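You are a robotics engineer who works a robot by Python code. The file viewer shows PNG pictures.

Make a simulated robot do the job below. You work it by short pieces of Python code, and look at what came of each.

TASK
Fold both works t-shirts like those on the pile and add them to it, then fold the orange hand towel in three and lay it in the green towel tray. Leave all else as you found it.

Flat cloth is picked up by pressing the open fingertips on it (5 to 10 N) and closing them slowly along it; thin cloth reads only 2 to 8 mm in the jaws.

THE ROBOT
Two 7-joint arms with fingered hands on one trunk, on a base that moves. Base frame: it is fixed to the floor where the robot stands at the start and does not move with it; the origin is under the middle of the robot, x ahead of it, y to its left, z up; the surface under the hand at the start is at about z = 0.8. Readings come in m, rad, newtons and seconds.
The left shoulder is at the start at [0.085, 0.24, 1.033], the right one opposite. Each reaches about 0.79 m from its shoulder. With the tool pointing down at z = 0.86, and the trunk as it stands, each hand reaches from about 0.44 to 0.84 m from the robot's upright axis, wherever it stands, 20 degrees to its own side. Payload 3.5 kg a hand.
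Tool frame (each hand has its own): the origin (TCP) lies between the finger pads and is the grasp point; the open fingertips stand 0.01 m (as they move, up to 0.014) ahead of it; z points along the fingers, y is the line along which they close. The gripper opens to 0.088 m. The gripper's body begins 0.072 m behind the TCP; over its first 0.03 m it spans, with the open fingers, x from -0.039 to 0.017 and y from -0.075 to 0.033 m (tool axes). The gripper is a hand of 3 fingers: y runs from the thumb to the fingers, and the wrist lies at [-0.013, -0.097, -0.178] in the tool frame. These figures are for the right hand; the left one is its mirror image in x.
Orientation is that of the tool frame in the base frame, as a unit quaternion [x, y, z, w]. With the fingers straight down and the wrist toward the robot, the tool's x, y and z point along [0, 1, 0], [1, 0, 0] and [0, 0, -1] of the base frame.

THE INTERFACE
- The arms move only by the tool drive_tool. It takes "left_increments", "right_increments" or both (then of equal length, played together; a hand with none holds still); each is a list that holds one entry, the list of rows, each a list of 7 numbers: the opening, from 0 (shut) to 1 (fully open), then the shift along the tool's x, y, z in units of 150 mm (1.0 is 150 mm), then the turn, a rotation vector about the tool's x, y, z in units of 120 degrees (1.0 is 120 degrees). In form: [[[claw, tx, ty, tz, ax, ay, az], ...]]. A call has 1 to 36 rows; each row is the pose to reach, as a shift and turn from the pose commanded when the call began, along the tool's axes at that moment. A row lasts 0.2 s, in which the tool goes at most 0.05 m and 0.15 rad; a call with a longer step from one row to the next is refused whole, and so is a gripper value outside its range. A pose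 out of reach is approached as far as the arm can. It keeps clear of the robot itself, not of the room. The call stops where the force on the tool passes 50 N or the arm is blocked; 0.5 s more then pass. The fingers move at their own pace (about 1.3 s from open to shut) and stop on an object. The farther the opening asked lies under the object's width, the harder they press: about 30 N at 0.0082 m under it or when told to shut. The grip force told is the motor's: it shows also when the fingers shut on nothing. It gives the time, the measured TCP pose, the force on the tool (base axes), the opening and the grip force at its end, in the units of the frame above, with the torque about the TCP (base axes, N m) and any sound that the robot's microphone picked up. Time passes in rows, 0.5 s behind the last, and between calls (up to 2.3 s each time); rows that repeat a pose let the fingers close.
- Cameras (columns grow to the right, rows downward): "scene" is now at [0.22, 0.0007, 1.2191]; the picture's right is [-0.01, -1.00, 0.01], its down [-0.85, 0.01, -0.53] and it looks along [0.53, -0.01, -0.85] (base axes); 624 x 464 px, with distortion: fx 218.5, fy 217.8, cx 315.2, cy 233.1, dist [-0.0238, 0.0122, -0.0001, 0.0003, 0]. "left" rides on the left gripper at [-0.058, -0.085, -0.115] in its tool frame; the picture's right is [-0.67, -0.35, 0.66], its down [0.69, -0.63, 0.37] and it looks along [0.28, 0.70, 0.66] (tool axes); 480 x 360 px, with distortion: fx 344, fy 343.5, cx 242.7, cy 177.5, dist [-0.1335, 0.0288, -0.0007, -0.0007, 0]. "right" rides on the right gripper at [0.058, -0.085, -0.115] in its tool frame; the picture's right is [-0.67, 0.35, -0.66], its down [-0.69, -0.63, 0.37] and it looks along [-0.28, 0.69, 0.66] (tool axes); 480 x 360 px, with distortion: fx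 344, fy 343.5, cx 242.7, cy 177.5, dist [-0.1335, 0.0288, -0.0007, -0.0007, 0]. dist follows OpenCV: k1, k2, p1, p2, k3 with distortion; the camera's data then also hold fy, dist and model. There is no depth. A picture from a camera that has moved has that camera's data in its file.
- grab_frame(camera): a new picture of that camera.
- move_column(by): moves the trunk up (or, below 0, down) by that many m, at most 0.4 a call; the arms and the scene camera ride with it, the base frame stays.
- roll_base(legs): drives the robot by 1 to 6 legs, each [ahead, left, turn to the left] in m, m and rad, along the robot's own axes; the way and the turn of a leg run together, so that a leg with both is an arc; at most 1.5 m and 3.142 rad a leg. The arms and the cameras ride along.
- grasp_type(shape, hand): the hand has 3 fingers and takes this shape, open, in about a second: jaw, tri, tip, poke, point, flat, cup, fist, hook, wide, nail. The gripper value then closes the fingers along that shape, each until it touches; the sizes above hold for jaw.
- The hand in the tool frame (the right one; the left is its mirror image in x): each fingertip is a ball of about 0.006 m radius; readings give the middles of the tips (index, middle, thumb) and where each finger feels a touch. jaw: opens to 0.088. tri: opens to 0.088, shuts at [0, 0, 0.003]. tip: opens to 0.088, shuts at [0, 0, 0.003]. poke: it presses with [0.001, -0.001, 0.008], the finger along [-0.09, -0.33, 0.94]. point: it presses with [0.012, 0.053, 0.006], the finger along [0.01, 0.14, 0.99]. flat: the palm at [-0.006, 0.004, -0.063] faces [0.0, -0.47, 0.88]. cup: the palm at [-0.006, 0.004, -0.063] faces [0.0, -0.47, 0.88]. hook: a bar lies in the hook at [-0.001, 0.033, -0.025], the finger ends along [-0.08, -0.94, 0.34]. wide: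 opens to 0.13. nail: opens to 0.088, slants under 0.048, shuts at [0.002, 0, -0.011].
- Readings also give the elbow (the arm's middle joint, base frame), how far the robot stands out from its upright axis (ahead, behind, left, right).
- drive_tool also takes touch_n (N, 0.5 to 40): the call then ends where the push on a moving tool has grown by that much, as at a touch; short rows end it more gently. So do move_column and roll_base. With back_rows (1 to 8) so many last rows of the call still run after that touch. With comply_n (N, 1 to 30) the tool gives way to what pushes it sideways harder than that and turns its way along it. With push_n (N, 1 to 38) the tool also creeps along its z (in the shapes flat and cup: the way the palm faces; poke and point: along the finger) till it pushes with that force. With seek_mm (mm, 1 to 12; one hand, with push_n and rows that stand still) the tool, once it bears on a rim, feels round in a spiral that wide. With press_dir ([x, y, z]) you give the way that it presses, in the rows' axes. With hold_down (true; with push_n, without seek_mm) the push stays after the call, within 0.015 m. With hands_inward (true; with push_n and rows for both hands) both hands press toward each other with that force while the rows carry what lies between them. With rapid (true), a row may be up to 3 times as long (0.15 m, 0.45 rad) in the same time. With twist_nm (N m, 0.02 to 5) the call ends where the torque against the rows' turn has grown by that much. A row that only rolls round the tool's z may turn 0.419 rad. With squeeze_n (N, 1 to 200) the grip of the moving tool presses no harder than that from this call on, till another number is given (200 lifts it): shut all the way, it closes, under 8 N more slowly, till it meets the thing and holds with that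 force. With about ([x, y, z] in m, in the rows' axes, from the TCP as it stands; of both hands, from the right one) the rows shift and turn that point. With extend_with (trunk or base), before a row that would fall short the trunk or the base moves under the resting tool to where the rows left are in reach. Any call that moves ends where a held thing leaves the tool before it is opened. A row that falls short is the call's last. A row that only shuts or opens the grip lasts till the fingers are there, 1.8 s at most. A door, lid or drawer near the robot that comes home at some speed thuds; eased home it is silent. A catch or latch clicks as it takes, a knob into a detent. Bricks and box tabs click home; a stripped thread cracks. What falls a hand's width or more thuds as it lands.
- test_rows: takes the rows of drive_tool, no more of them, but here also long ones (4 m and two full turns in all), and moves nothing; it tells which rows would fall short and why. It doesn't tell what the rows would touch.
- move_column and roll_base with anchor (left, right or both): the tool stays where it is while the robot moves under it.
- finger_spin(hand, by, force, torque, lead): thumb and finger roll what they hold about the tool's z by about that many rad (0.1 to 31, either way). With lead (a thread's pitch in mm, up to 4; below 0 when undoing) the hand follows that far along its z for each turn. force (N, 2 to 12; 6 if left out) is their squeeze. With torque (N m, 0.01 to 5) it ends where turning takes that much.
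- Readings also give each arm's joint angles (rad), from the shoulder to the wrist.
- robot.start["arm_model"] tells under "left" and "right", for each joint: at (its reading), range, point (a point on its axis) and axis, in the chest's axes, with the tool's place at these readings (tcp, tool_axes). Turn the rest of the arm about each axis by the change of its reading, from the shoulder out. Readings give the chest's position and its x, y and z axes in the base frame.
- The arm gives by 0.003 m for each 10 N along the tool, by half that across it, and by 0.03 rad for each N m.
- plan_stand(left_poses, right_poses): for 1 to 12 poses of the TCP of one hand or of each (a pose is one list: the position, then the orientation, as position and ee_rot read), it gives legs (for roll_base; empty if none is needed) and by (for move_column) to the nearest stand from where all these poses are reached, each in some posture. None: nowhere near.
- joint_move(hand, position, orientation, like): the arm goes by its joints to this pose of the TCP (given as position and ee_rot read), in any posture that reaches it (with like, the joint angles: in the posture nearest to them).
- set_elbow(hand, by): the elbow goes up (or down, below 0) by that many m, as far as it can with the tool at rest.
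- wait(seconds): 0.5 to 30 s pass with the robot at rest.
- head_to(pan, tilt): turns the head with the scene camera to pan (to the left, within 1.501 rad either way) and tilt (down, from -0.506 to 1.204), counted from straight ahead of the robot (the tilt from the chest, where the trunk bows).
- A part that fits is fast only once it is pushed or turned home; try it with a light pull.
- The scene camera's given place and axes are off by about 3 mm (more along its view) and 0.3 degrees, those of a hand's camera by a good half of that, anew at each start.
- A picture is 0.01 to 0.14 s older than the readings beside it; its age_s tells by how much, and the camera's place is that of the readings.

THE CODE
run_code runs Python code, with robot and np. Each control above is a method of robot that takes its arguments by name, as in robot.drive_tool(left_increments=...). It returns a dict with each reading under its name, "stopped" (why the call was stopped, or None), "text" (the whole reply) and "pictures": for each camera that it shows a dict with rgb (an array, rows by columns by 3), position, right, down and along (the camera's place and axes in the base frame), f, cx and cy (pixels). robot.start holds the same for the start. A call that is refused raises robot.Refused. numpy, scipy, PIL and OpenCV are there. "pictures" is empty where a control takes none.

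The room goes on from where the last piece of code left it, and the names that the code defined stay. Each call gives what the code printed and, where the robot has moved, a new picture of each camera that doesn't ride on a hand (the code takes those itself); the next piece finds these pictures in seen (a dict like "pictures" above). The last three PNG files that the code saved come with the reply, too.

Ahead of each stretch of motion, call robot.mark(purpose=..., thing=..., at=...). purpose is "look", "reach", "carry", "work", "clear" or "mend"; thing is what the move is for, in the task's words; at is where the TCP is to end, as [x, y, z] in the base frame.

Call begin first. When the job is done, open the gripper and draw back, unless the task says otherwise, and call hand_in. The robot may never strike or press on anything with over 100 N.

Request:
begin()

```text
The code runs in /workdir/runs/start0.
time_s: 0.0
left_position: [0.3693, 0.4521, 0.9621]
left_ee_rot: [0.707, 0.707, 0.0, -0.001]
left_contact_force: [0.3, 0.3, 0.5]
left_ft_torque: [0.01, -0.02, -0.01]
left_grip_width: 0.0878
left_finger_force: 0.0
left_shape: jaw
left_fingertips: [[-0.0053, 0.0488, 0.0015], [0.0091, 0.05, 0.0034], [0.0001, -0.0497, 0.0012]]
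left_joint angles: [-0.487, 1.325, 1.236, 2.232, 2.072, -1.696, 0.873]
left_elbow: [0.0251, 0.5349, 1.0155]
right_position: [0.4044, -0.0035, 1.0113]
right_ee_rot: [0.707, 0.707, -0.001, 0.0]
right_contact_force: [0.4, -0.2, 0.1]
right_ft_torque: [0.01, -0.06, 0.0]
right_grip_width: 0.0873
right_finger_force: 0.1
right_shape: jaw
right_fingertips: [[0.0057, 0.0488, 0.0021], [-0.0089, 0.0501, 0.0034], [-0.0005, -0.0503, 0.0011]]
right_joint angles: [2.372, 0.846, -1.342, 2.213, -2.232, 1.939, -1.881]
right_elbow: [0.3595, -0.2978, 1.2266]
trunk travel left (down, up): [-0.125, 0.33]
robot x, y, heading: [-0.0013, 0.003, -0.0]
stands out: [0.469, 0.238, 0.598, 0.355]
chest position: [0.0585, 0.0023, 1.0384]
chest axes: [[0.9587, -0.0004, -0.2843], [0.0, 1.0, -0.0015], [0.2843, 0.0015, 0.9587]]
head pan, tilt: [-0.014, 0.726]
at 0 s; pictures: scene
```

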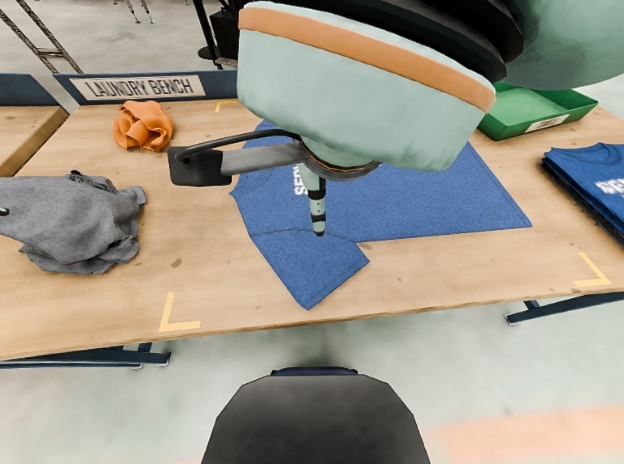

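```python
import json
from PIL import Image
s=robot.start
for k,v in s.items():
    if k not in('pictures','text'): print(k, v)
for k,v in s['pictures'].items():
    print(k,{a:b for a,b in v.items() if a!='rgb'})
for c in ['left','right','scene']:
    r=robot.grab_frame(camera=c)
    print(r.keys())
    p=r['pictures'][c]
    im=Image.fromarray(p['rgb'])
    im.resize((im.width*2,im.height*2),Image.LANCZOS).save(f'{c}.png')
    print({a:b for a,b in p.items() if a!='rgb'})
```

```text
stopped None
time_s 0.0
left_position [0.3693, 0.4521, 0.9621]
left_ee_rot [0.707, 0.707, 0.0, -0.001]
left_contact_force [0.3, 0.3, 0.5]
left_ft_torque [0.01, -0.02, -0.01]
left_grip_width 0.0878
left_finger_force 0.0
left_shape jaw
left_fingertips [[-0.0053, 0.0488, 0.0015], [0.0091, 0.05, 0.0034], [0.0001, -0.0497, 0.0012]]
left_joint angles [-0.487, 1.325, 1.236, 2.232, 2.072, -1.696, 0.873]
left_elbow [0.0251, 0.5349, 1.0155]
right_position [0.4044, -0.0035, 1.0113]
right_ee_rot [0.707, 0.707, -0.001, 0.0]
right_contact_force [0.4, -0.2, 0.1]
right_ft_torque [0.01, -0.06, 0.0]
right_grip_width 0.0873
right_finger_force 0.1
right_shape jaw
right_fingertips [[0.0057, 0.0488, 0.0021], [-0.0089, 0.0501, 0.0034], [-0.0005, -0.0503, 0.0011]]
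right_joint angles [2.372, 0.846, -1.342, 2.213, -2.232, 1.939, -1.881]
right_elbow [0.3595, -0.2978, 1.2266]
trunk travel left (down, up) [-0.125, 0.33]
robot x, y, heading [-0.0013, 0.003, -0.0]
stands out [0.469, 0.238, 0.598, 0.355]
chest position [0.0585, 0.0023, 1.0384]
chest axes [[0.9587, -0.0004, -0.2843], [0.0, 1.0, -0.0015], [0.2843, 0.0015, 0.9587]]
head pan, tilt [-0.014, 0.726]
arm_model {'left': {'at': [-0.48677, 1.32418, 1.23552, 2.23228, 2.07136, -1.69629, 0.87214], 'range': [[-1.15192, 2.96706], [-0.40143, 2.56563], [-2.56563, 2.56563], [0.03491, 2.51327], [-2.86234, 2.86234], [-2.86234, 2.86234], [-3.00197, 3.00197]], 'point': [[0.0366, 0.1714, 0.0008], [0.0272, 0.2381, 0.0031], [0.0053, 0.3242, -0.0137], [-0.0267, 0.5336, -0.0332], [0.0413, 0.529, 0.0343], [0.1725, 0.4618, 0.161], [0.2168, 0.4619, 0.1284]], 'axis': [[0.0013, -0.9549, -0.2969], [0.8851, 0.1393, -0.4441], [0.243, -0.9521, 0.1858], [0.7052, 0.0419, -0.7078], [-0.6749, 0.3457, -0.6519], [-0.7958, -0.5566, -0.2387], [-0.8052, -0.0016, 0.593]], 'slides': [False, False, False, False, False, False, False], 'tcp': [0.3162, 0.4495, 0.0183], 'tool_axes': [[-0.0003, 1.0, 0.0024], [0.9582, -0.0004, 0.2862], [0.2862, 0.0024, -0.9582]]}, 'right': {'at': [2.37138, 0.84718, -1.34163, 2.21273, -2.23175, 1.93941, -1.88094], 'range': [[-1.15192, 2.96706], [-0.40143, 2.56563], [-2.56563, 2.56563], [0.03491, 2.51327], [-2.86234, 2.86234], [-2.86234, 2.86234], [-3.00197, 3.00197]], 'point': [[0.0367, -0.1746, 0.0003], [0.0505, -0.2319, 0.0329], [0.104, -0.2605, 0.0998], [0.2344, -0.2999, 0.2633], [0.2327, -0.204, 0.263], [0.1931, -0.0194, 0.2164], [0.2373, -0.0193, 0.1838]], 'axis': [[-0.0005, -0.9558, 0.2941], [0.7199, -0.2045, -0.6633], [0.5925, -0.3167, 0.7407], [-0.7832, -0.0113, 0.6217], [-0.2038, 0.9493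, -0.2395], [-0.0871, 0.266, -0.96], [0.8048, 0.0021, -0.5935]], 'slides': [False, False, False, False, False, False, False], 'tcp': [0.3367, -0.0063, 0.0737], 'tool_axes': [[-0.0011, 1.0, 0.0019], [0.9584, 0.0005, 0.2856], [0.2856, 0.0022, -0.9584]]}}
scene {'position': array([2.2000e-01, 7.0000e-04, 1.2191e+00]), 'right': array([-0.0141, -0.9999,  0.0057]), 'down': array([-0.8493,  0.009 , -0.5278]), 'along': array([ 0.5277, -0.0123, -0.8493]), 'f': 218.5, 'cx': 315.2, 'cy': 233.1, 'fy': 217.8, 'dist': array([-0.0238,  0.0122, -0.0001,  0.0003,  0.    ]), 'model': 'radial', 'age_s': 0.088}
right {'position': array([0.321 , 0.0552, 1.1258]), 'right': array([ 0.3496, -0.6692,  0.6557]), 'down': array([-0.63  , -0.6859, -0.3641]), 'along': array([ 0.6935, -0.2858, -0.6614]), 'f': 344.0, 'cx': 242.7, 'cy': 177.5, 'fy': 343.5, 'dist': array([-0.1335,  0.0288, -0.0007, -0.0007,  0.    ]), 'model': 'radial', 'age_s': 0.099}
left {'position': array([0.2855, 0.3948, 1.0786]), 'right': array([-0.3487, -0.6701, -0.6553]), 'down': array([-0.629 ,  0.6856, -0.3663]), 'along': array([ 0.6948,  0.2844, -0.6607]), 'f': 344.0, 'cx': 242.7, 'cy': 177.5, 'fy': 343.5, 'dist': array([-0.1335,  0.0288, -0.0007, -0.0007,  0.    ]), 'model': 'radial', 'age_s': 0.086}
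dict_keys(['stopped', 'text', 'taken', 'pictures'])
{'position': array([0.2855, 0.3948, 1.0786]), 'right': array([-0.3487, -0.6701, -0.6553]), 'down': array([-0.629 ,  0.6856, -0.3663]), 'along': array([ 0.6948,  0.2844, -0.6607]), 'f': 344.0, 'cx': 242.7, 'cy': 177.5, 'fy': 343.5, 'dist': array([-0.1335,  0.0288, -0.0007, -0.0007,  0.    ]), 'model': 'radial', 'age_s': 0.086}
dict_keys(['stopped', 'text', 'taken', 'pictures'])
{'position': array([0.321 , 0.0552, 1.1258]), 'right': array([ 0.3496, -0.6692,  0.6557]), 'down': array([-0.63  , -0.6859, -0.3641]), 'along': array([ 0.6935, -0.2858, -0.6614]), 'f': 344.0, 'cx': 242.7, 'cy': 177.5, 'fy': 343.5, 'dist': array([-0.1335,  0.0288, -0.0007, -0.0007,  0.    ]), 'model': 'radial', 'age_s': 0.099}
dict_keys(['stopped', 'text', 'taken', 'pictures'])
{'position': array([2.2000e-01, 7.0000e-04, 1.2191e+00]), 'right': array([-0.0141, -0.9999,  0.0057]), 'down': array([-0.8493,  0.009 , -0.5278]), 'along': array([ 0.5277, -0.0123, -0.8493]), 'f': 218.5, 'cx': 315.2, 'cy': 233.1, 'fy': 217.8, 'dist': array([-0.0238,  0.0122, -0.0001,  0.0003,  0.    ]), 'model': 'radial', 'age_s': 0.088}
at 0 s; pictures: left.png, right.png, scene.png
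```

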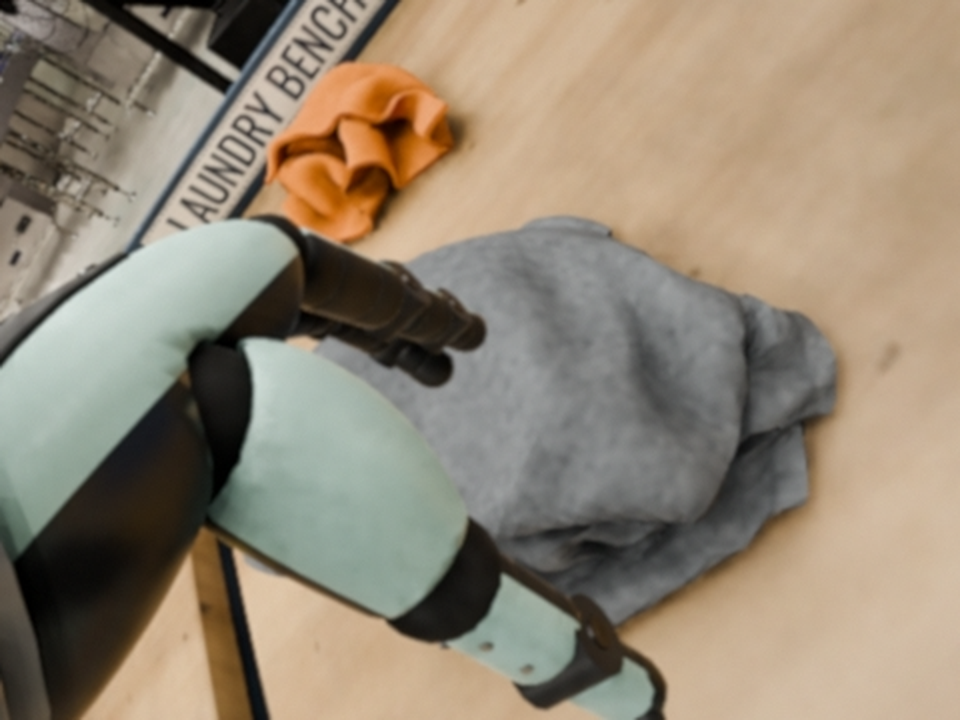

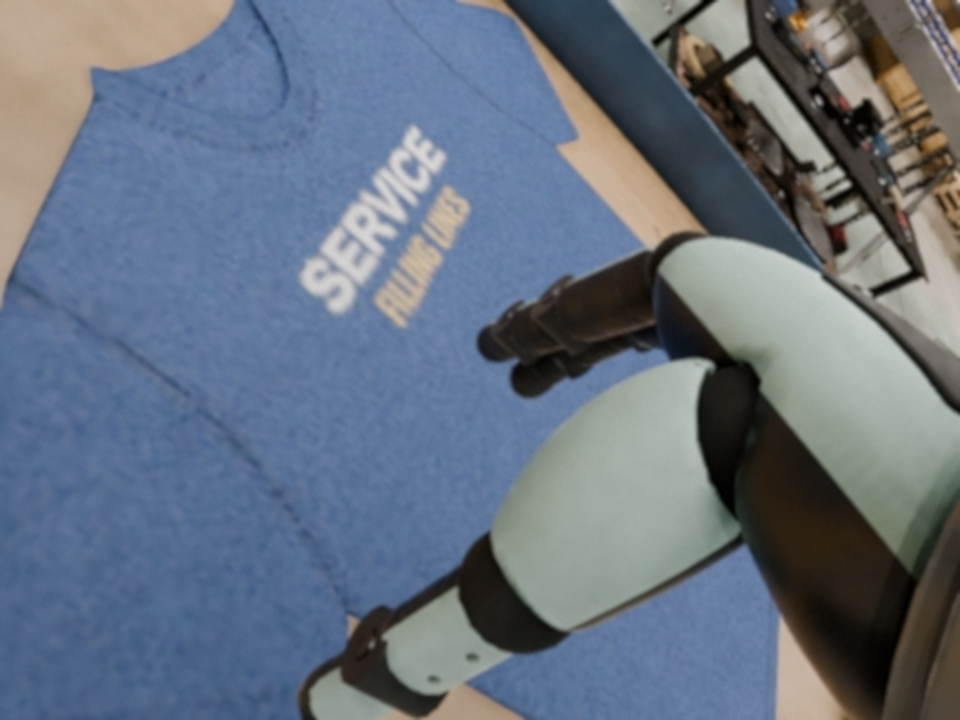

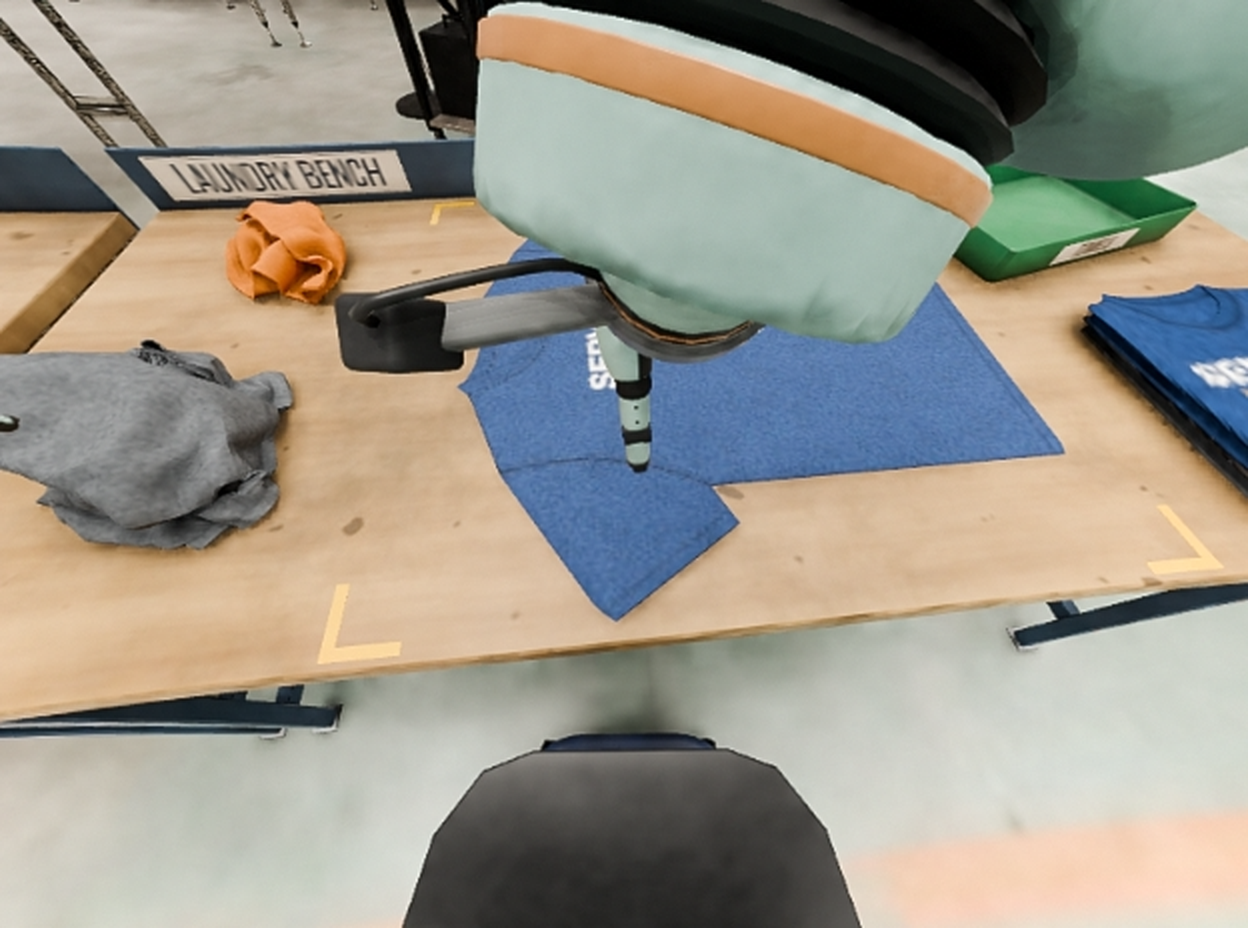

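```python
import cv2
from scipy.spatial.transform import Rotation as Rot, Slerp
from PIL import Image, ImageDraw
np.set_printoptions(precision=4,suppress=True)
ST=dict(robot.start)
def upd(r):
    for k,v in r.items():
        if k not in('pictures',): ST[k]=v
    return r
def Kd(p):
    return np.array([[p['f'],0,p['cx']],[0,p.get('fy',p['f']),p['cy']],[0,0,1.]]), np.array(p['dist'],float)
def Rc(p): return np.stack([p['right'],p['down'],p['along']],1)
def ray(p,u,v):
    K,d=Kd(p)
    n=cv2.undistortPointsIter(np.array([[[u,v]]],float),K,d,None,None,(3,100,1e-9))[0,0]
    return Rc(p)@np.array([n[0],n[1],1.])
def px2w(p,u,v,z=0.8):
    d=ray(p,u,v);o=np.array(p['position'])
    return o+d*(z-o[2])/d[2]
def w2px(p,P):
    P=np.atleast_2d(np.array(P,float));K,d=Kd(p)
    c=(P-np.array(p['position']))@Rc(p)
    x=c[:,0]/c[:,2];y=c[:,1]/c[:,2];r2=x*x+y*y
    k=1+d[0]*r2+d[1]*r2*r2
    xd=x*k+2*d[2]*x*y+d[3]*(r2+2*x*x); yd=y*k+d[2]*(r2+2*y*y)+2*d[3]*x*y
    uv=np.stack([K[0,0]*xd+K[0,2],K[1,1]*yd+K[1,2]],1)
    uv[(c[:,2]<=0.01)|(r2>4.5)]=-1e4
    return uv
def ortho(p,xr=(0.2,1.1),yr=(-0.9,0.9),z=0.8,s=700,grid=0.1,name=None,pts=None):
    H=int((xr[1]-xr[0])*s);W=int((yr[1]-yr[0])*s)
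    X=xr[1]-(np.arange(H)+.5)/s;Y=yr[1]-(np.arange(W)+.5)/s
    XX,YY=np.meshgrid(X,Y,indexing='ij')
    uv=w2px(p,np.stack([XX.ravel(),YY.ravel(),np.full(XX.size,z)],1)).astype(np.float32)
    im=cv2.remap(p['rgb'],uv[:,0].reshape(H,W),uv[:,1].reshape(H,W),cv2.INTER_CUBIC)
    if name:
        I=Image.fromarray(im);D=ImageDraw.Draw(I,'RGBA')
        if grid:
            for x in np.arange(np.ceil(xr[0]/grid-1e-6)*grid,xr[1],grid):
                r=(xr[1]-x)*s;D.line([(0,r),(W,r)],fill=(255,255,255,70));D.text((2,r-11),f'{x:.2f}',fill=(255,0,0,255))
            for y in np.arange(np.ceil(yr[0]/grid-1e-6)*grid,yr[1],grid):
                c=(yr[1]-y)*s;D.line([(c,0),(c,H)],fill=(255,255,255,70));D.text((c+2,2),f'{y:.2f}',fill=(255,0,0,255))
        if pts is not None:
            for q in pts:
                c=(yr[1]-q[1])*s;r=(xr[1]-q[0])*s;D.ellipse([c-3,r-3,c+3,r+3],outline=(255,0,255,255))
        I.save(name)
    return im
def grab(c='scene',name=None,sc=2):
    p=robot.grab_frame(camera=c)['pictures'][c]
    if name:
        im=Image.fromarray(p['rgb']);im.resize((int(im.width*sc),int(im.height*sc)),Image.LANCZOS).save(name)
    return p
def crop(p,box,name,sc=4):
    im=Image.fromarray(p['rgb']).crop(box);im.resize((int(im.width*sc),int(im.height*sc)),Image.LANCZOS).save(name)
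P0=grab('scene'); P0R=grab('right'); P0L=grab('left')
robot.mark(purpose='look',thing='pile of folded t-shirts and towel tray',at=ST['right_position'])
r=upd(robot.head_to(pan=-0.9,tilt=0.55))
print(r['text'])
P1=grab('scene','a.png')
ortho(P1,yr=(-1.3,0.3),name='b.png');
```

```text
time_s: 1.6
left_position: [0.3695, 0.4521, 0.9622]
left_ee_rot: [0.707, 0.707, -0.001, 0.0]
left_contact_force: [0.5, 0.0, 0.2]
left_ft_torque: [0.0, 0.01, 0.0]
left_grip_width: 0.0878
left_finger_force: 0.0
left_shape: jaw
left_fingertips: [[-0.0053, 0.0488, 0.0015], [0.0091, 0.05, 0.0034], [0.0001, -0.0497, 0.0012]]
left_joint angles: [-0.487, 1.325, 1.236, 2.231, 2.073, -1.696, 0.873]
left_elbow: [0.0259, 0.5357, 1.0153]
right_position: [0.4044, -0.0035, 1.0109]
right_ee_rot: [0.707, 0.707, -0.001, 0.0]
right_contact_force: [-0.3, -0.5, 0.1]
right_ft_torque: [0.02, 0.02, 0.01]
right_grip_width: 0.0873
right_finger_force: 0.0
right_shape: jaw
right_fingertips: [[0.0057, 0.0488, 0.0021], [-0.0089, 0.0501, 0.0034], [-0.0005, -0.0503, 0.0011]]
right_joint angles: [2.37, 0.846, -1.342, 2.211, -2.232, 1.939, -1.881]
right_elbow: [0.3595, -0.2978, 1.2266]
trunk travel left (down, up): [-0.125, 0.33]
robot x, y, heading: [-0.0013, 0.003, -0.0]
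stands out: [0.469, 0.238, 0.598, 0.355]
chest position: [0.0585, 0.0022, 1.0384]
chest axes: [[0.9587, -0.0004, -0.2843], [0.0, 1.0, -0.0015], [0.2843, 0.0014, 0.9587]]
head pan, tilt: [-0.899, 0.55]
at 2 s; pictures: scene, a.png, b.png
```

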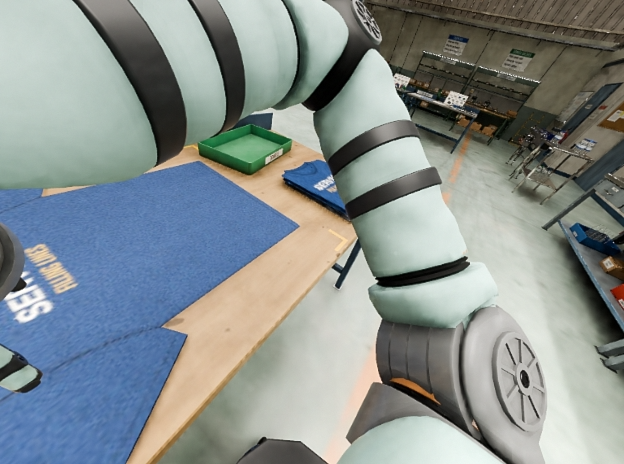

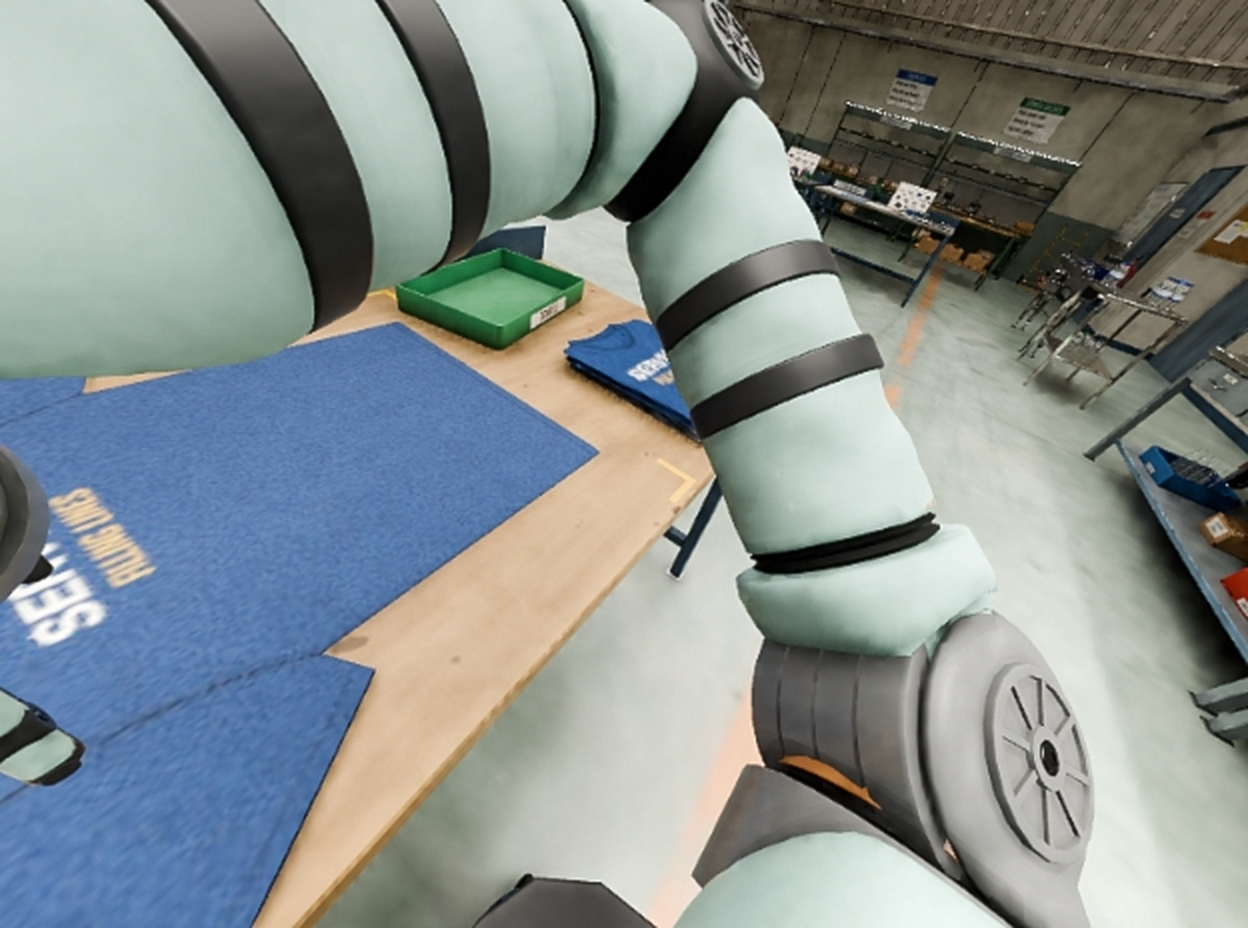

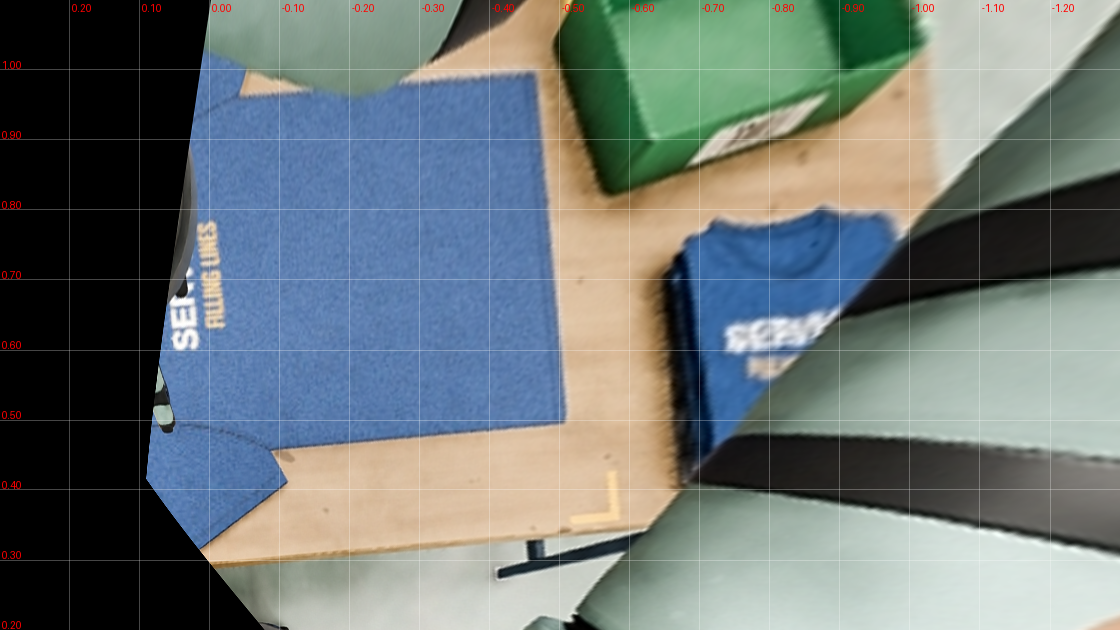

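```python
AM=robot.start['arm_model']
def chest():
    return np.array(ST['chest position']), np.array(ST['chest axes']).T
def fk(hand,q,C=None,full=False):
    m=AM[hand];R=np.eye(3);t=np.zeros(3);pts=[];axs=[]
    for i in range(7):
        a=np.array(m['axis'][i]);a=a/np.linalg.norm(a);p=np.array(m['point'][i])
        pts.append(R@p+t);axs.append(R@a)
        Ri=Rot.from_rotvec(a*(q[i]-m['at'][i])).as_matrix()
        t=R@(p-Ri@p)+t;R=R@Ri
    P=R@np.array(m['tcp'])+t;T=R@np.array(m['tool_axes']).T
    c,A=C if C is not None else chest()
    if full: return A@P+c,A@T,np.array(pts)@A.T+c,np.array(axs)@A.T
    return A@P+c,A@T
for h in['left','right']:
    print(fk(h,ST[h+'_joint angles'],full=True)[:3])
print(fk('right',[-0.487,1.325,-1.236,2.232,-2.072,1.696,-0.873],full=True)[:3])
ortho(P0,xr=(0.15,1.25),yr=(-0.9,0.9),name='a.png');
```

```text
(array([0.367 , 0.4515, 0.9656]), array([[-0.0003,  1.    ,  0.0017],
       [ 1.    ,  0.0003, -0.001 ],
       [-0.0011,  0.0017, -1.    ]]), array([[0.0938, 0.1736, 1.0285],
       [0.0855, 0.2403, 1.0333],
       [0.0597, 0.3264, 1.0233],
       [0.0236, 0.5358, 1.0136],
       [0.108 , 0.5313, 1.059 ],
       [0.2698, 0.4643, 1.1433],
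       [0.303 , 0.4643, 1.0994]]))
(array([ 0.4026, -0.0038,  1.0129]), array([[ 0.    ,  1.    , -0.    ],
       [ 1.    , -0.    ,  0.0009],
       [ 0.0008, -0.    , -1.    ]]), array([[ 0.0938, -0.1724,  1.0285],
       [ 0.1163, -0.2297,  1.0559],
       [ 0.1867, -0.2581,  1.1048],
       [ 0.3584, -0.2972,  1.2243],
       [ 0.3568, -0.2013,  1.2243],
       [ 0.3057, -0.0167,  1.1907],
       [ 0.3387, -0.0166,  1.1469]]))
(array([-0.2319, -0.2318,  0.8065]), array([[-0.4176, -0.6868, -0.5949],
       [-0.3316, -0.4943,  0.8036],
       [-0.8459,  0.5329, -0.0214]]), array([[ 0.0938, -0.1724,  1.0285],
       [ 0.0854, -0.2391,  1.0333],
       [ 0.0597, -0.3251,  1.0233],
       [-0.0109, -0.5197,  0.9739],
       [-0.0335, -0.4689,  0.8958],
       [-0.0543, -0.3226,  0.7694],
       [-0.1031, -0.3037,  0.7861]]))
at 2 s; pictures: a.png
```

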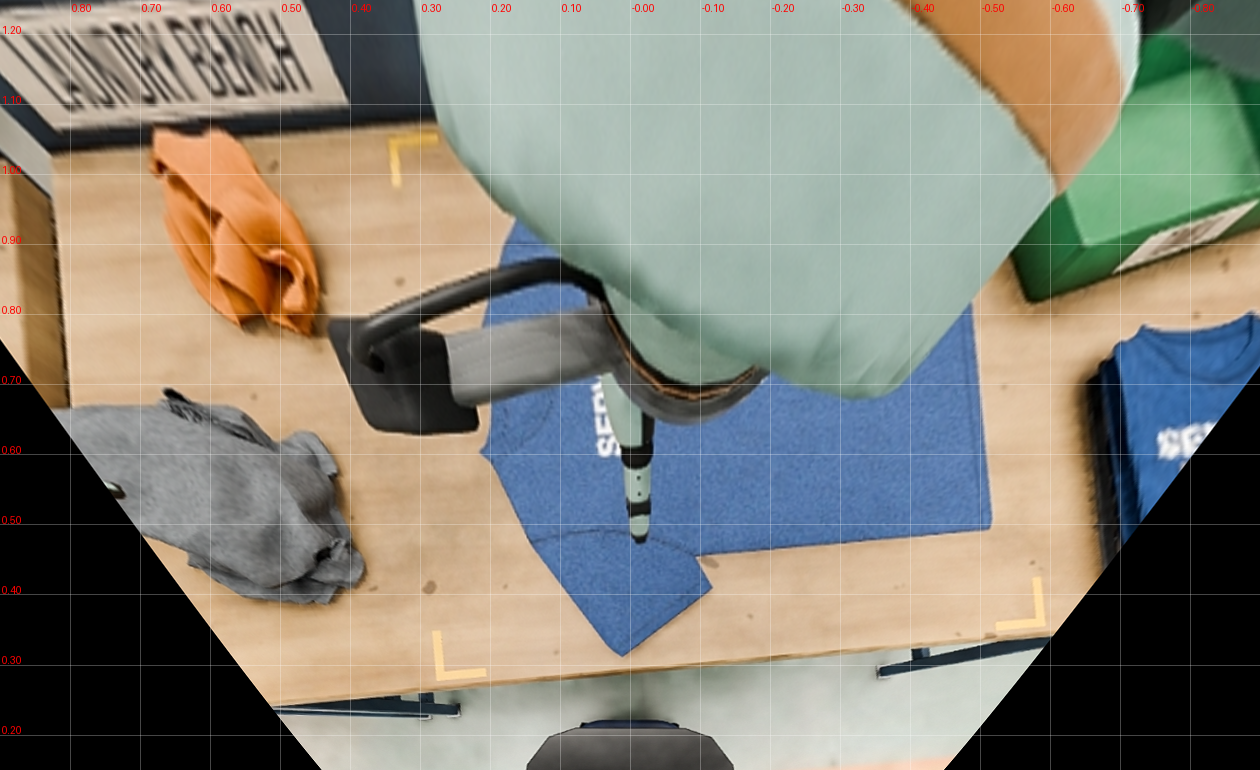

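```python
import itertools
qL=np.array(ST['left_joint angles'])
PL,TL,ptsL,_=fk('left',qL,full=True)
best=[]
for sg in itertools.product([1,-1],repeat=7):
    P,T,pts,_=fk('right',qL*np.array(sg),full=True)
    e=np.linalg.norm(pts*[1,-1,1]-ptsL)+np.linalg.norm(P*[1,-1,1]-PL)
    best.append((e,sg))
best.sort();print(best[:3])
from scipy.optimize import least_squares
def ik(hand,P,T,q0,C=None,w=0.02,margin=0.05):
    rg=np.array(AM[hand]['range']);q0=np.clip(np.array(q0,float),rg[:,0]+margin+1e-3,rg[:,1]-margin-1e-3)
    def f(q):
        p,t=fk(hand,q,C)
        return np.r_[(p-P)*10,Rot.from_matrix(t@T.T).as_rotvec()*2,w*(q-q0)]
    s=least_squares(f,q0,bounds=(rg[:,0]+margin,rg[:,1]-margin))
    p,t=fk(hand,s.x,C)
    return s.x,np.linalg.norm(p-P),np.linalg.norm(Rot.from_matrix(t@T.T).as_rotvec())
DOWN=np.array([[0,1,0],[1,0,0],[0,0,-1.]])
q=qL*np.array(best[0][1]);print(q,fk('right',q,full=True)[:3])
```

```text
[(np.float64(0.004380156865024119), (1, 1, 1, 1, 1, 1, 1)), (np.float64(0.05163323881341117), (1, 1, 1, 1, 1, 1, -1)), (np.float64(0.05397293875023062), (1, 1, 1, 1, -1, -1, 1))]
[-0.487  1.325  1.236  2.231  2.073 -1.696  0.873] (array([ 0.367 , -0.4503,  0.9658]), array([[ 0.0004,  1.    ,  0.0021],
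       [ 1.    , -0.0004,  0.0011],
       [ 0.001 ,  0.0021, -1.    ]]), array([[ 0.0938, -0.1724,  1.0285],
       [ 0.0854, -0.2391,  1.0333],
       [ 0.0597, -0.3251,  1.0233],
       [ 0.0235, -0.5346,  1.0135],
       [ 0.1079, -0.5302,  1.059 ],
       [ 0.2698, -0.4632,  1.1434],
       [ 0.3029, -0.4631,  1.0996]]))
at 2 s; pictures: none, as the robot has not moved
```

```python
robot.mark(purpose='look',thing='t-shirts, pile, towel and tray on the bench',at=[0.33,-0.45,1.15])
r=upd(robot.move_column(by=0.22))
print(r['text'])
lp=np.array(ST['left_position'])
try:
    r=upd(robot.joint_move(hand='right',position=[lp[0],-lp[1],lp[2]],orientation=[0.7071,0.7071,0,0],like=list(ST['left_joint angles'])))
    print(r['text'])
except robot.Refused as e: print('refused',e)
P2=grab('scene','a.png')
```

```text
time_s: 4.8
left_position: [0.3693, 0.4528, 1.1809]
left_ee_rot: [0.707, 0.707, 0.001, -0.001]
left_contact_force: [-0.4, 0.1, -0.2]
left_ft_torque: [-0.01, 0.02, 0.0]
left_grip_width: 0.0878
left_finger_force: 0.0
left_shape: jaw
left_fingertips: [[-0.0053, 0.0488, 0.0015], [0.0091, 0.05, 0.0034], [0.0001, -0.0497, 0.0012]]
left_joint angles: [-0.482, 1.597, 0.756, 2.051, 1.895, -1.389, 0.803]
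left_elbow: [0.005, 0.5412, 1.298]
right_position: [0.4067, -0.0036, 1.2289]
right_ee_rot: [0.707, 0.707, 0.0, 0.001]
right_contact_force: [0.6, -0.1, -0.3]
right_ft_torque: [0.0, 0.0, 0.02]
right_grip_width: 0.0874
right_finger_force: 0.2
right_shape: jaw
right_fingertips: [[0.0057, 0.0488, 0.0021], [-0.0089, 0.0501, 0.0034], [-0.0005, -0.0503, 0.0011]]
right_joint angles: [2.201, 0.787, -1.618, 2.025, -2.11, 1.539, -1.862]
right_elbow: [0.2683, -0.2919, 1.4806]
trunk travel left (down, up): [-0.345, 0.11]
robot x, y, heading: [-0.0013, 0.003, -0.0]
stands out: [0.47, 0.23, 0.607, 0.353]
chest position: [-0.0186, 0.0021, 1.27]
chest axes: [[0.9994, -0.0001, -0.035], [0.0, 1.0, -0.0016], [0.035, 0.0016, 0.9994]]
head pan, tilt: [-0.899, 0.55]
time_s: 9.1
left_position: [0.3686, 0.4507, 1.1834]
left_ee_rot: [0.707, 0.707, 0.001, 0.0]
left_contact_force: [0.9, -0.3, 0.3]
left_ft_torque: [0.01, -0.02, 0.01]
left_grip_width: 0.0878
left_finger_force: 0.1
left_shape: jaw
left_fingertips: [[-0.0053, 0.0488, 0.0015], [0.0091, 0.05, 0.0034], [0.0001, -0.0497, 0.0012]]
left_joint angles: [-0.48, 1.597, 0.759, 2.049, 1.899, -1.393, 0.801]
left_elbow: [0.005, 0.5412, 1.298]
right_position: [0.3693, -0.4533, 1.1785]
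right_ee_rot: [0.708, 0.706, -0.001, 0.001]
right_contact_force: [0.1, -0.1, 0.2]
right_ft_torque: [0.0, -0.02, 0.0]
right_grip_width: 0.0881
right_finger_force: 0.1
right_shape: jaw
right_fingertips: [[0.0057, 0.0488, 0.0021], [-0.0089, 0.0501, 0.0034], [-0.0005, -0.0503, 0.0011]]
right_joint angles: [-0.469, 1.592, 0.742, 2.047, 1.888, -1.391, 0.799]
right_elbow: [0.003, -0.5397, 1.2952]
trunk travel left (down, up): [-0.345, 0.11]
robot x, y, heading: [-0.0013, 0.003, -0.0]
stands out: [0.433, 0.23, 0.604, 0.605]
chest position: [-0.0186, -0.0002, 1.2693]
chest axes: [[0.9994, 0.0, -0.0341], [0.0, 1.0, 0.0001], [0.0341, -0.0001, 0.9994]]
head pan, tilt: [-0.899, 0.55]
at 9 s; pictures: scene, a.png
```

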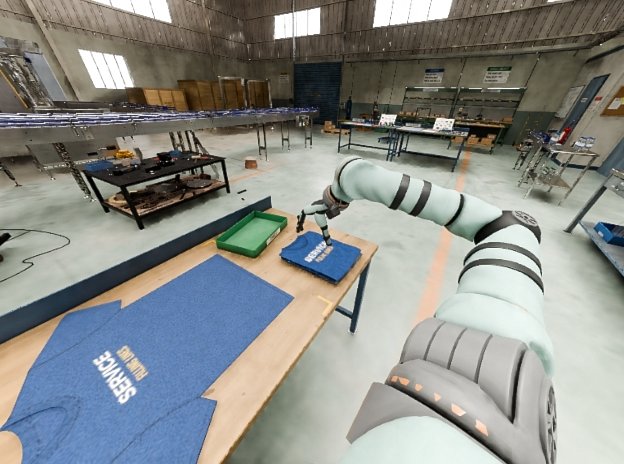

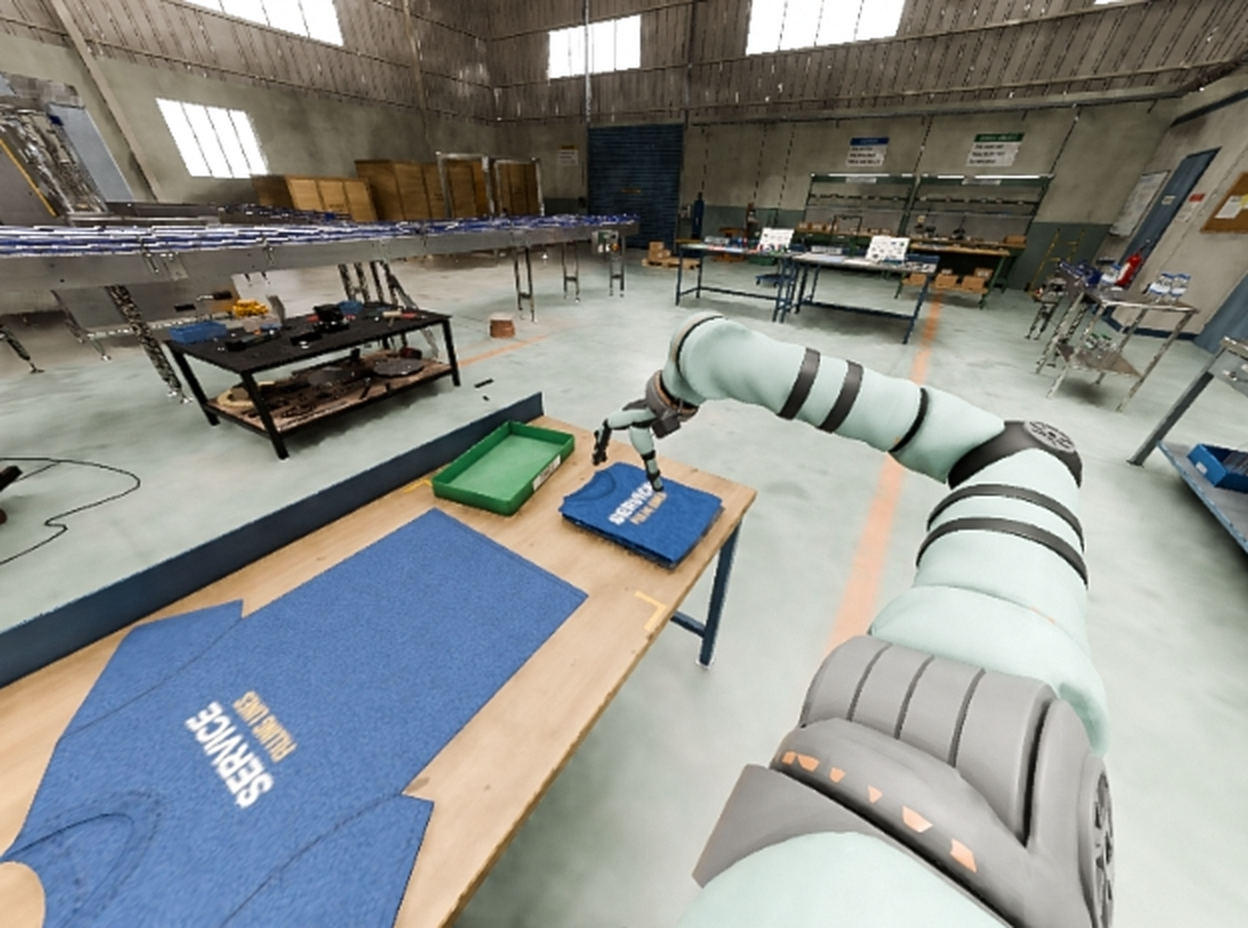

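```python
P2R=grab('right','a.png')
ortho(P2,xr=(0.2,1.3),yr=(-1.2,0.4),name='b.png')
robot.mark(purpose='look',thing='t-shirts and towel on the bench',at=ST['right_position'])
r=upd(robot.head_to(pan=0.0,tilt=0.9))
P3=grab('scene')
ortho(P3,xr=(0.15,1.3),yr=(-1.1,1.0),name='c.png',s=650);
```

```text
at 11 s; pictures: scene, a.png, b.png, c.png
```

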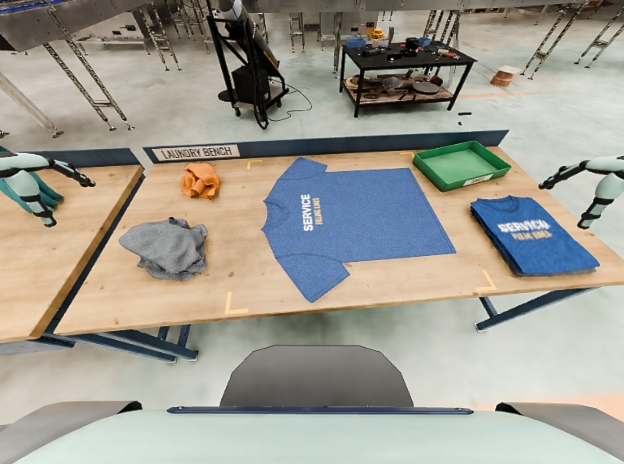

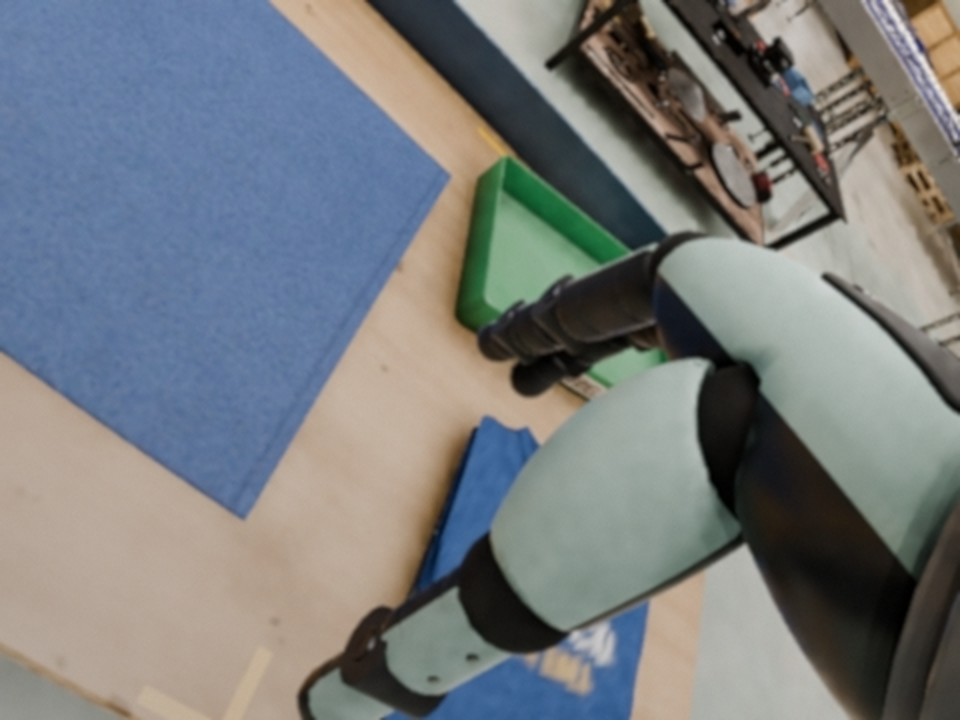

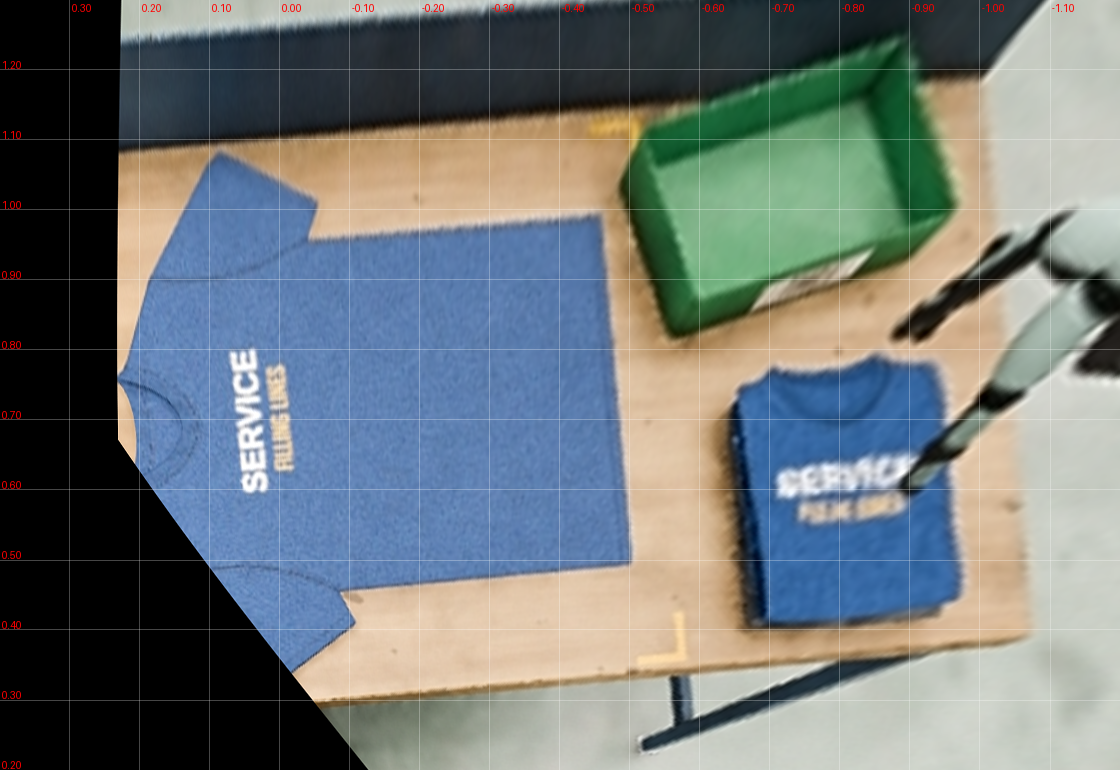

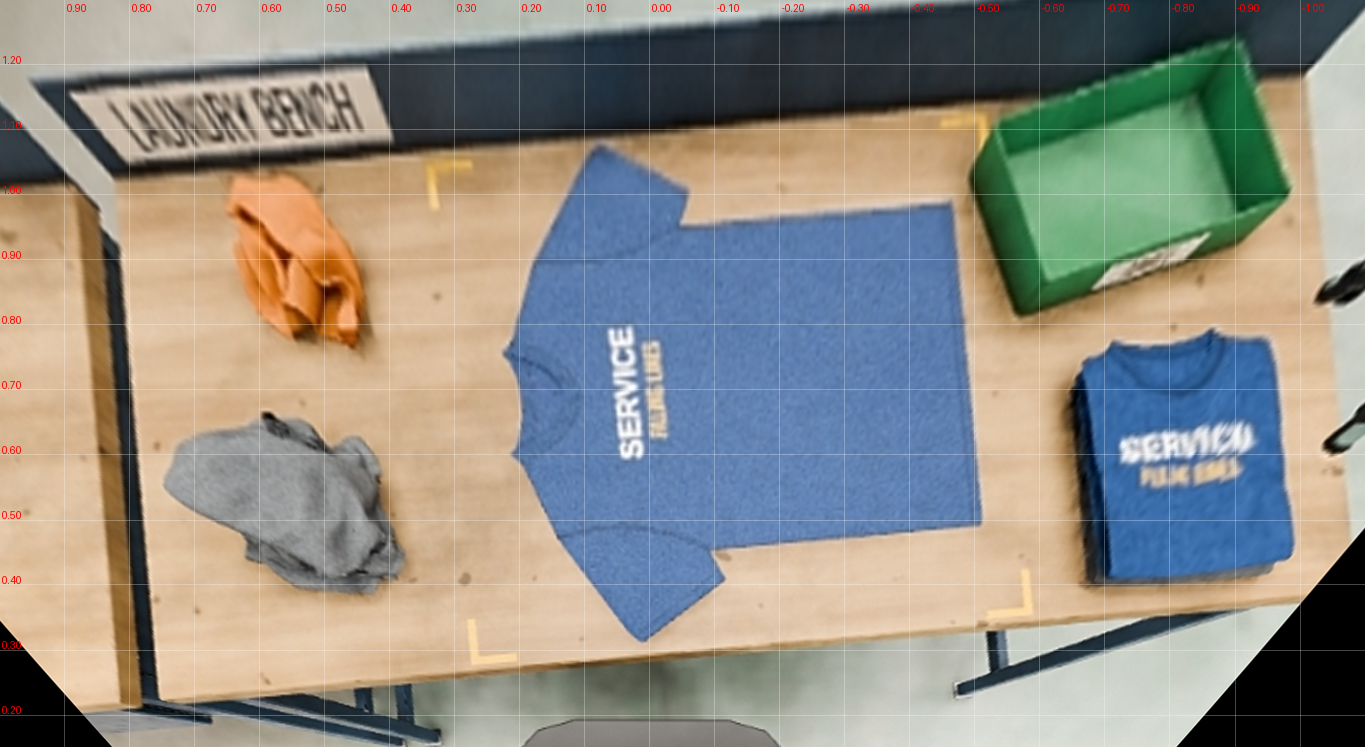

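```python
P3L=grab('left','a.png')
crop(P3,(0,130,240,300),'b.png',5)
crop(P3,(400,120,624,300),'c.png',5)
print(ST['text'])
```

```text
time_s: 10.7
left_position: [0.3687, 0.4508, 1.1833]
left_ee_rot: [0.707, 0.707, 0.001, 0.0]
left_contact_force: [0.3, 0.1, 0.8]
left_ft_torque: [-0.02, -0.01, 0.03]
left_grip_width: 0.0878
left_finger_force: 0.0
left_shape: jaw
left_fingertips: [[-0.0053, 0.0488, 0.0015], [0.0091, 0.05, 0.0034], [0.0001, -0.0497, 0.0012]]
left_joint angles: [-0.48, 1.597, 0.759, 2.049, 1.899, -1.393, 0.801]
left_elbow: [0.005, 0.5412, 1.298]
right_position: [0.3696, -0.4535, 1.1795]
right_ee_rot: [0.708, 0.706, -0.001, 0.002]
right_contact_force: [-0.3, 0.8, -0.5]
right_ft_torque: [0.0, -0.01, 0.01]
right_grip_width: 0.0881
right_finger_force: 0.0
right_shape: jaw
right_fingertips: [[0.0057, 0.0488, 0.0021], [-0.0089, 0.0501, 0.0034], [-0.0005, -0.0503, 0.0011]]
right_joint angles: [-0.468, 1.595, 0.74, 2.046, 1.89, -1.389, 0.799]
right_elbow: [0.0012, -0.5392, 1.295]
trunk travel left (down, up): [-0.345, 0.11]
robot x, y, heading: [-0.0013, 0.003, -0.0]
stands out: [0.434, 0.23, 0.605, 0.604]
chest position: [-0.0185, -0.0001, 1.2693]
chest axes: [[0.9994, 0.0, -0.0342], [0.0, 1.0, 0.0], [0.0342, 0.0, 0.9994]]
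head pan, tilt: [0.0, 0.899]
at 11 s; pictures: a.png, b.png, c.png
```

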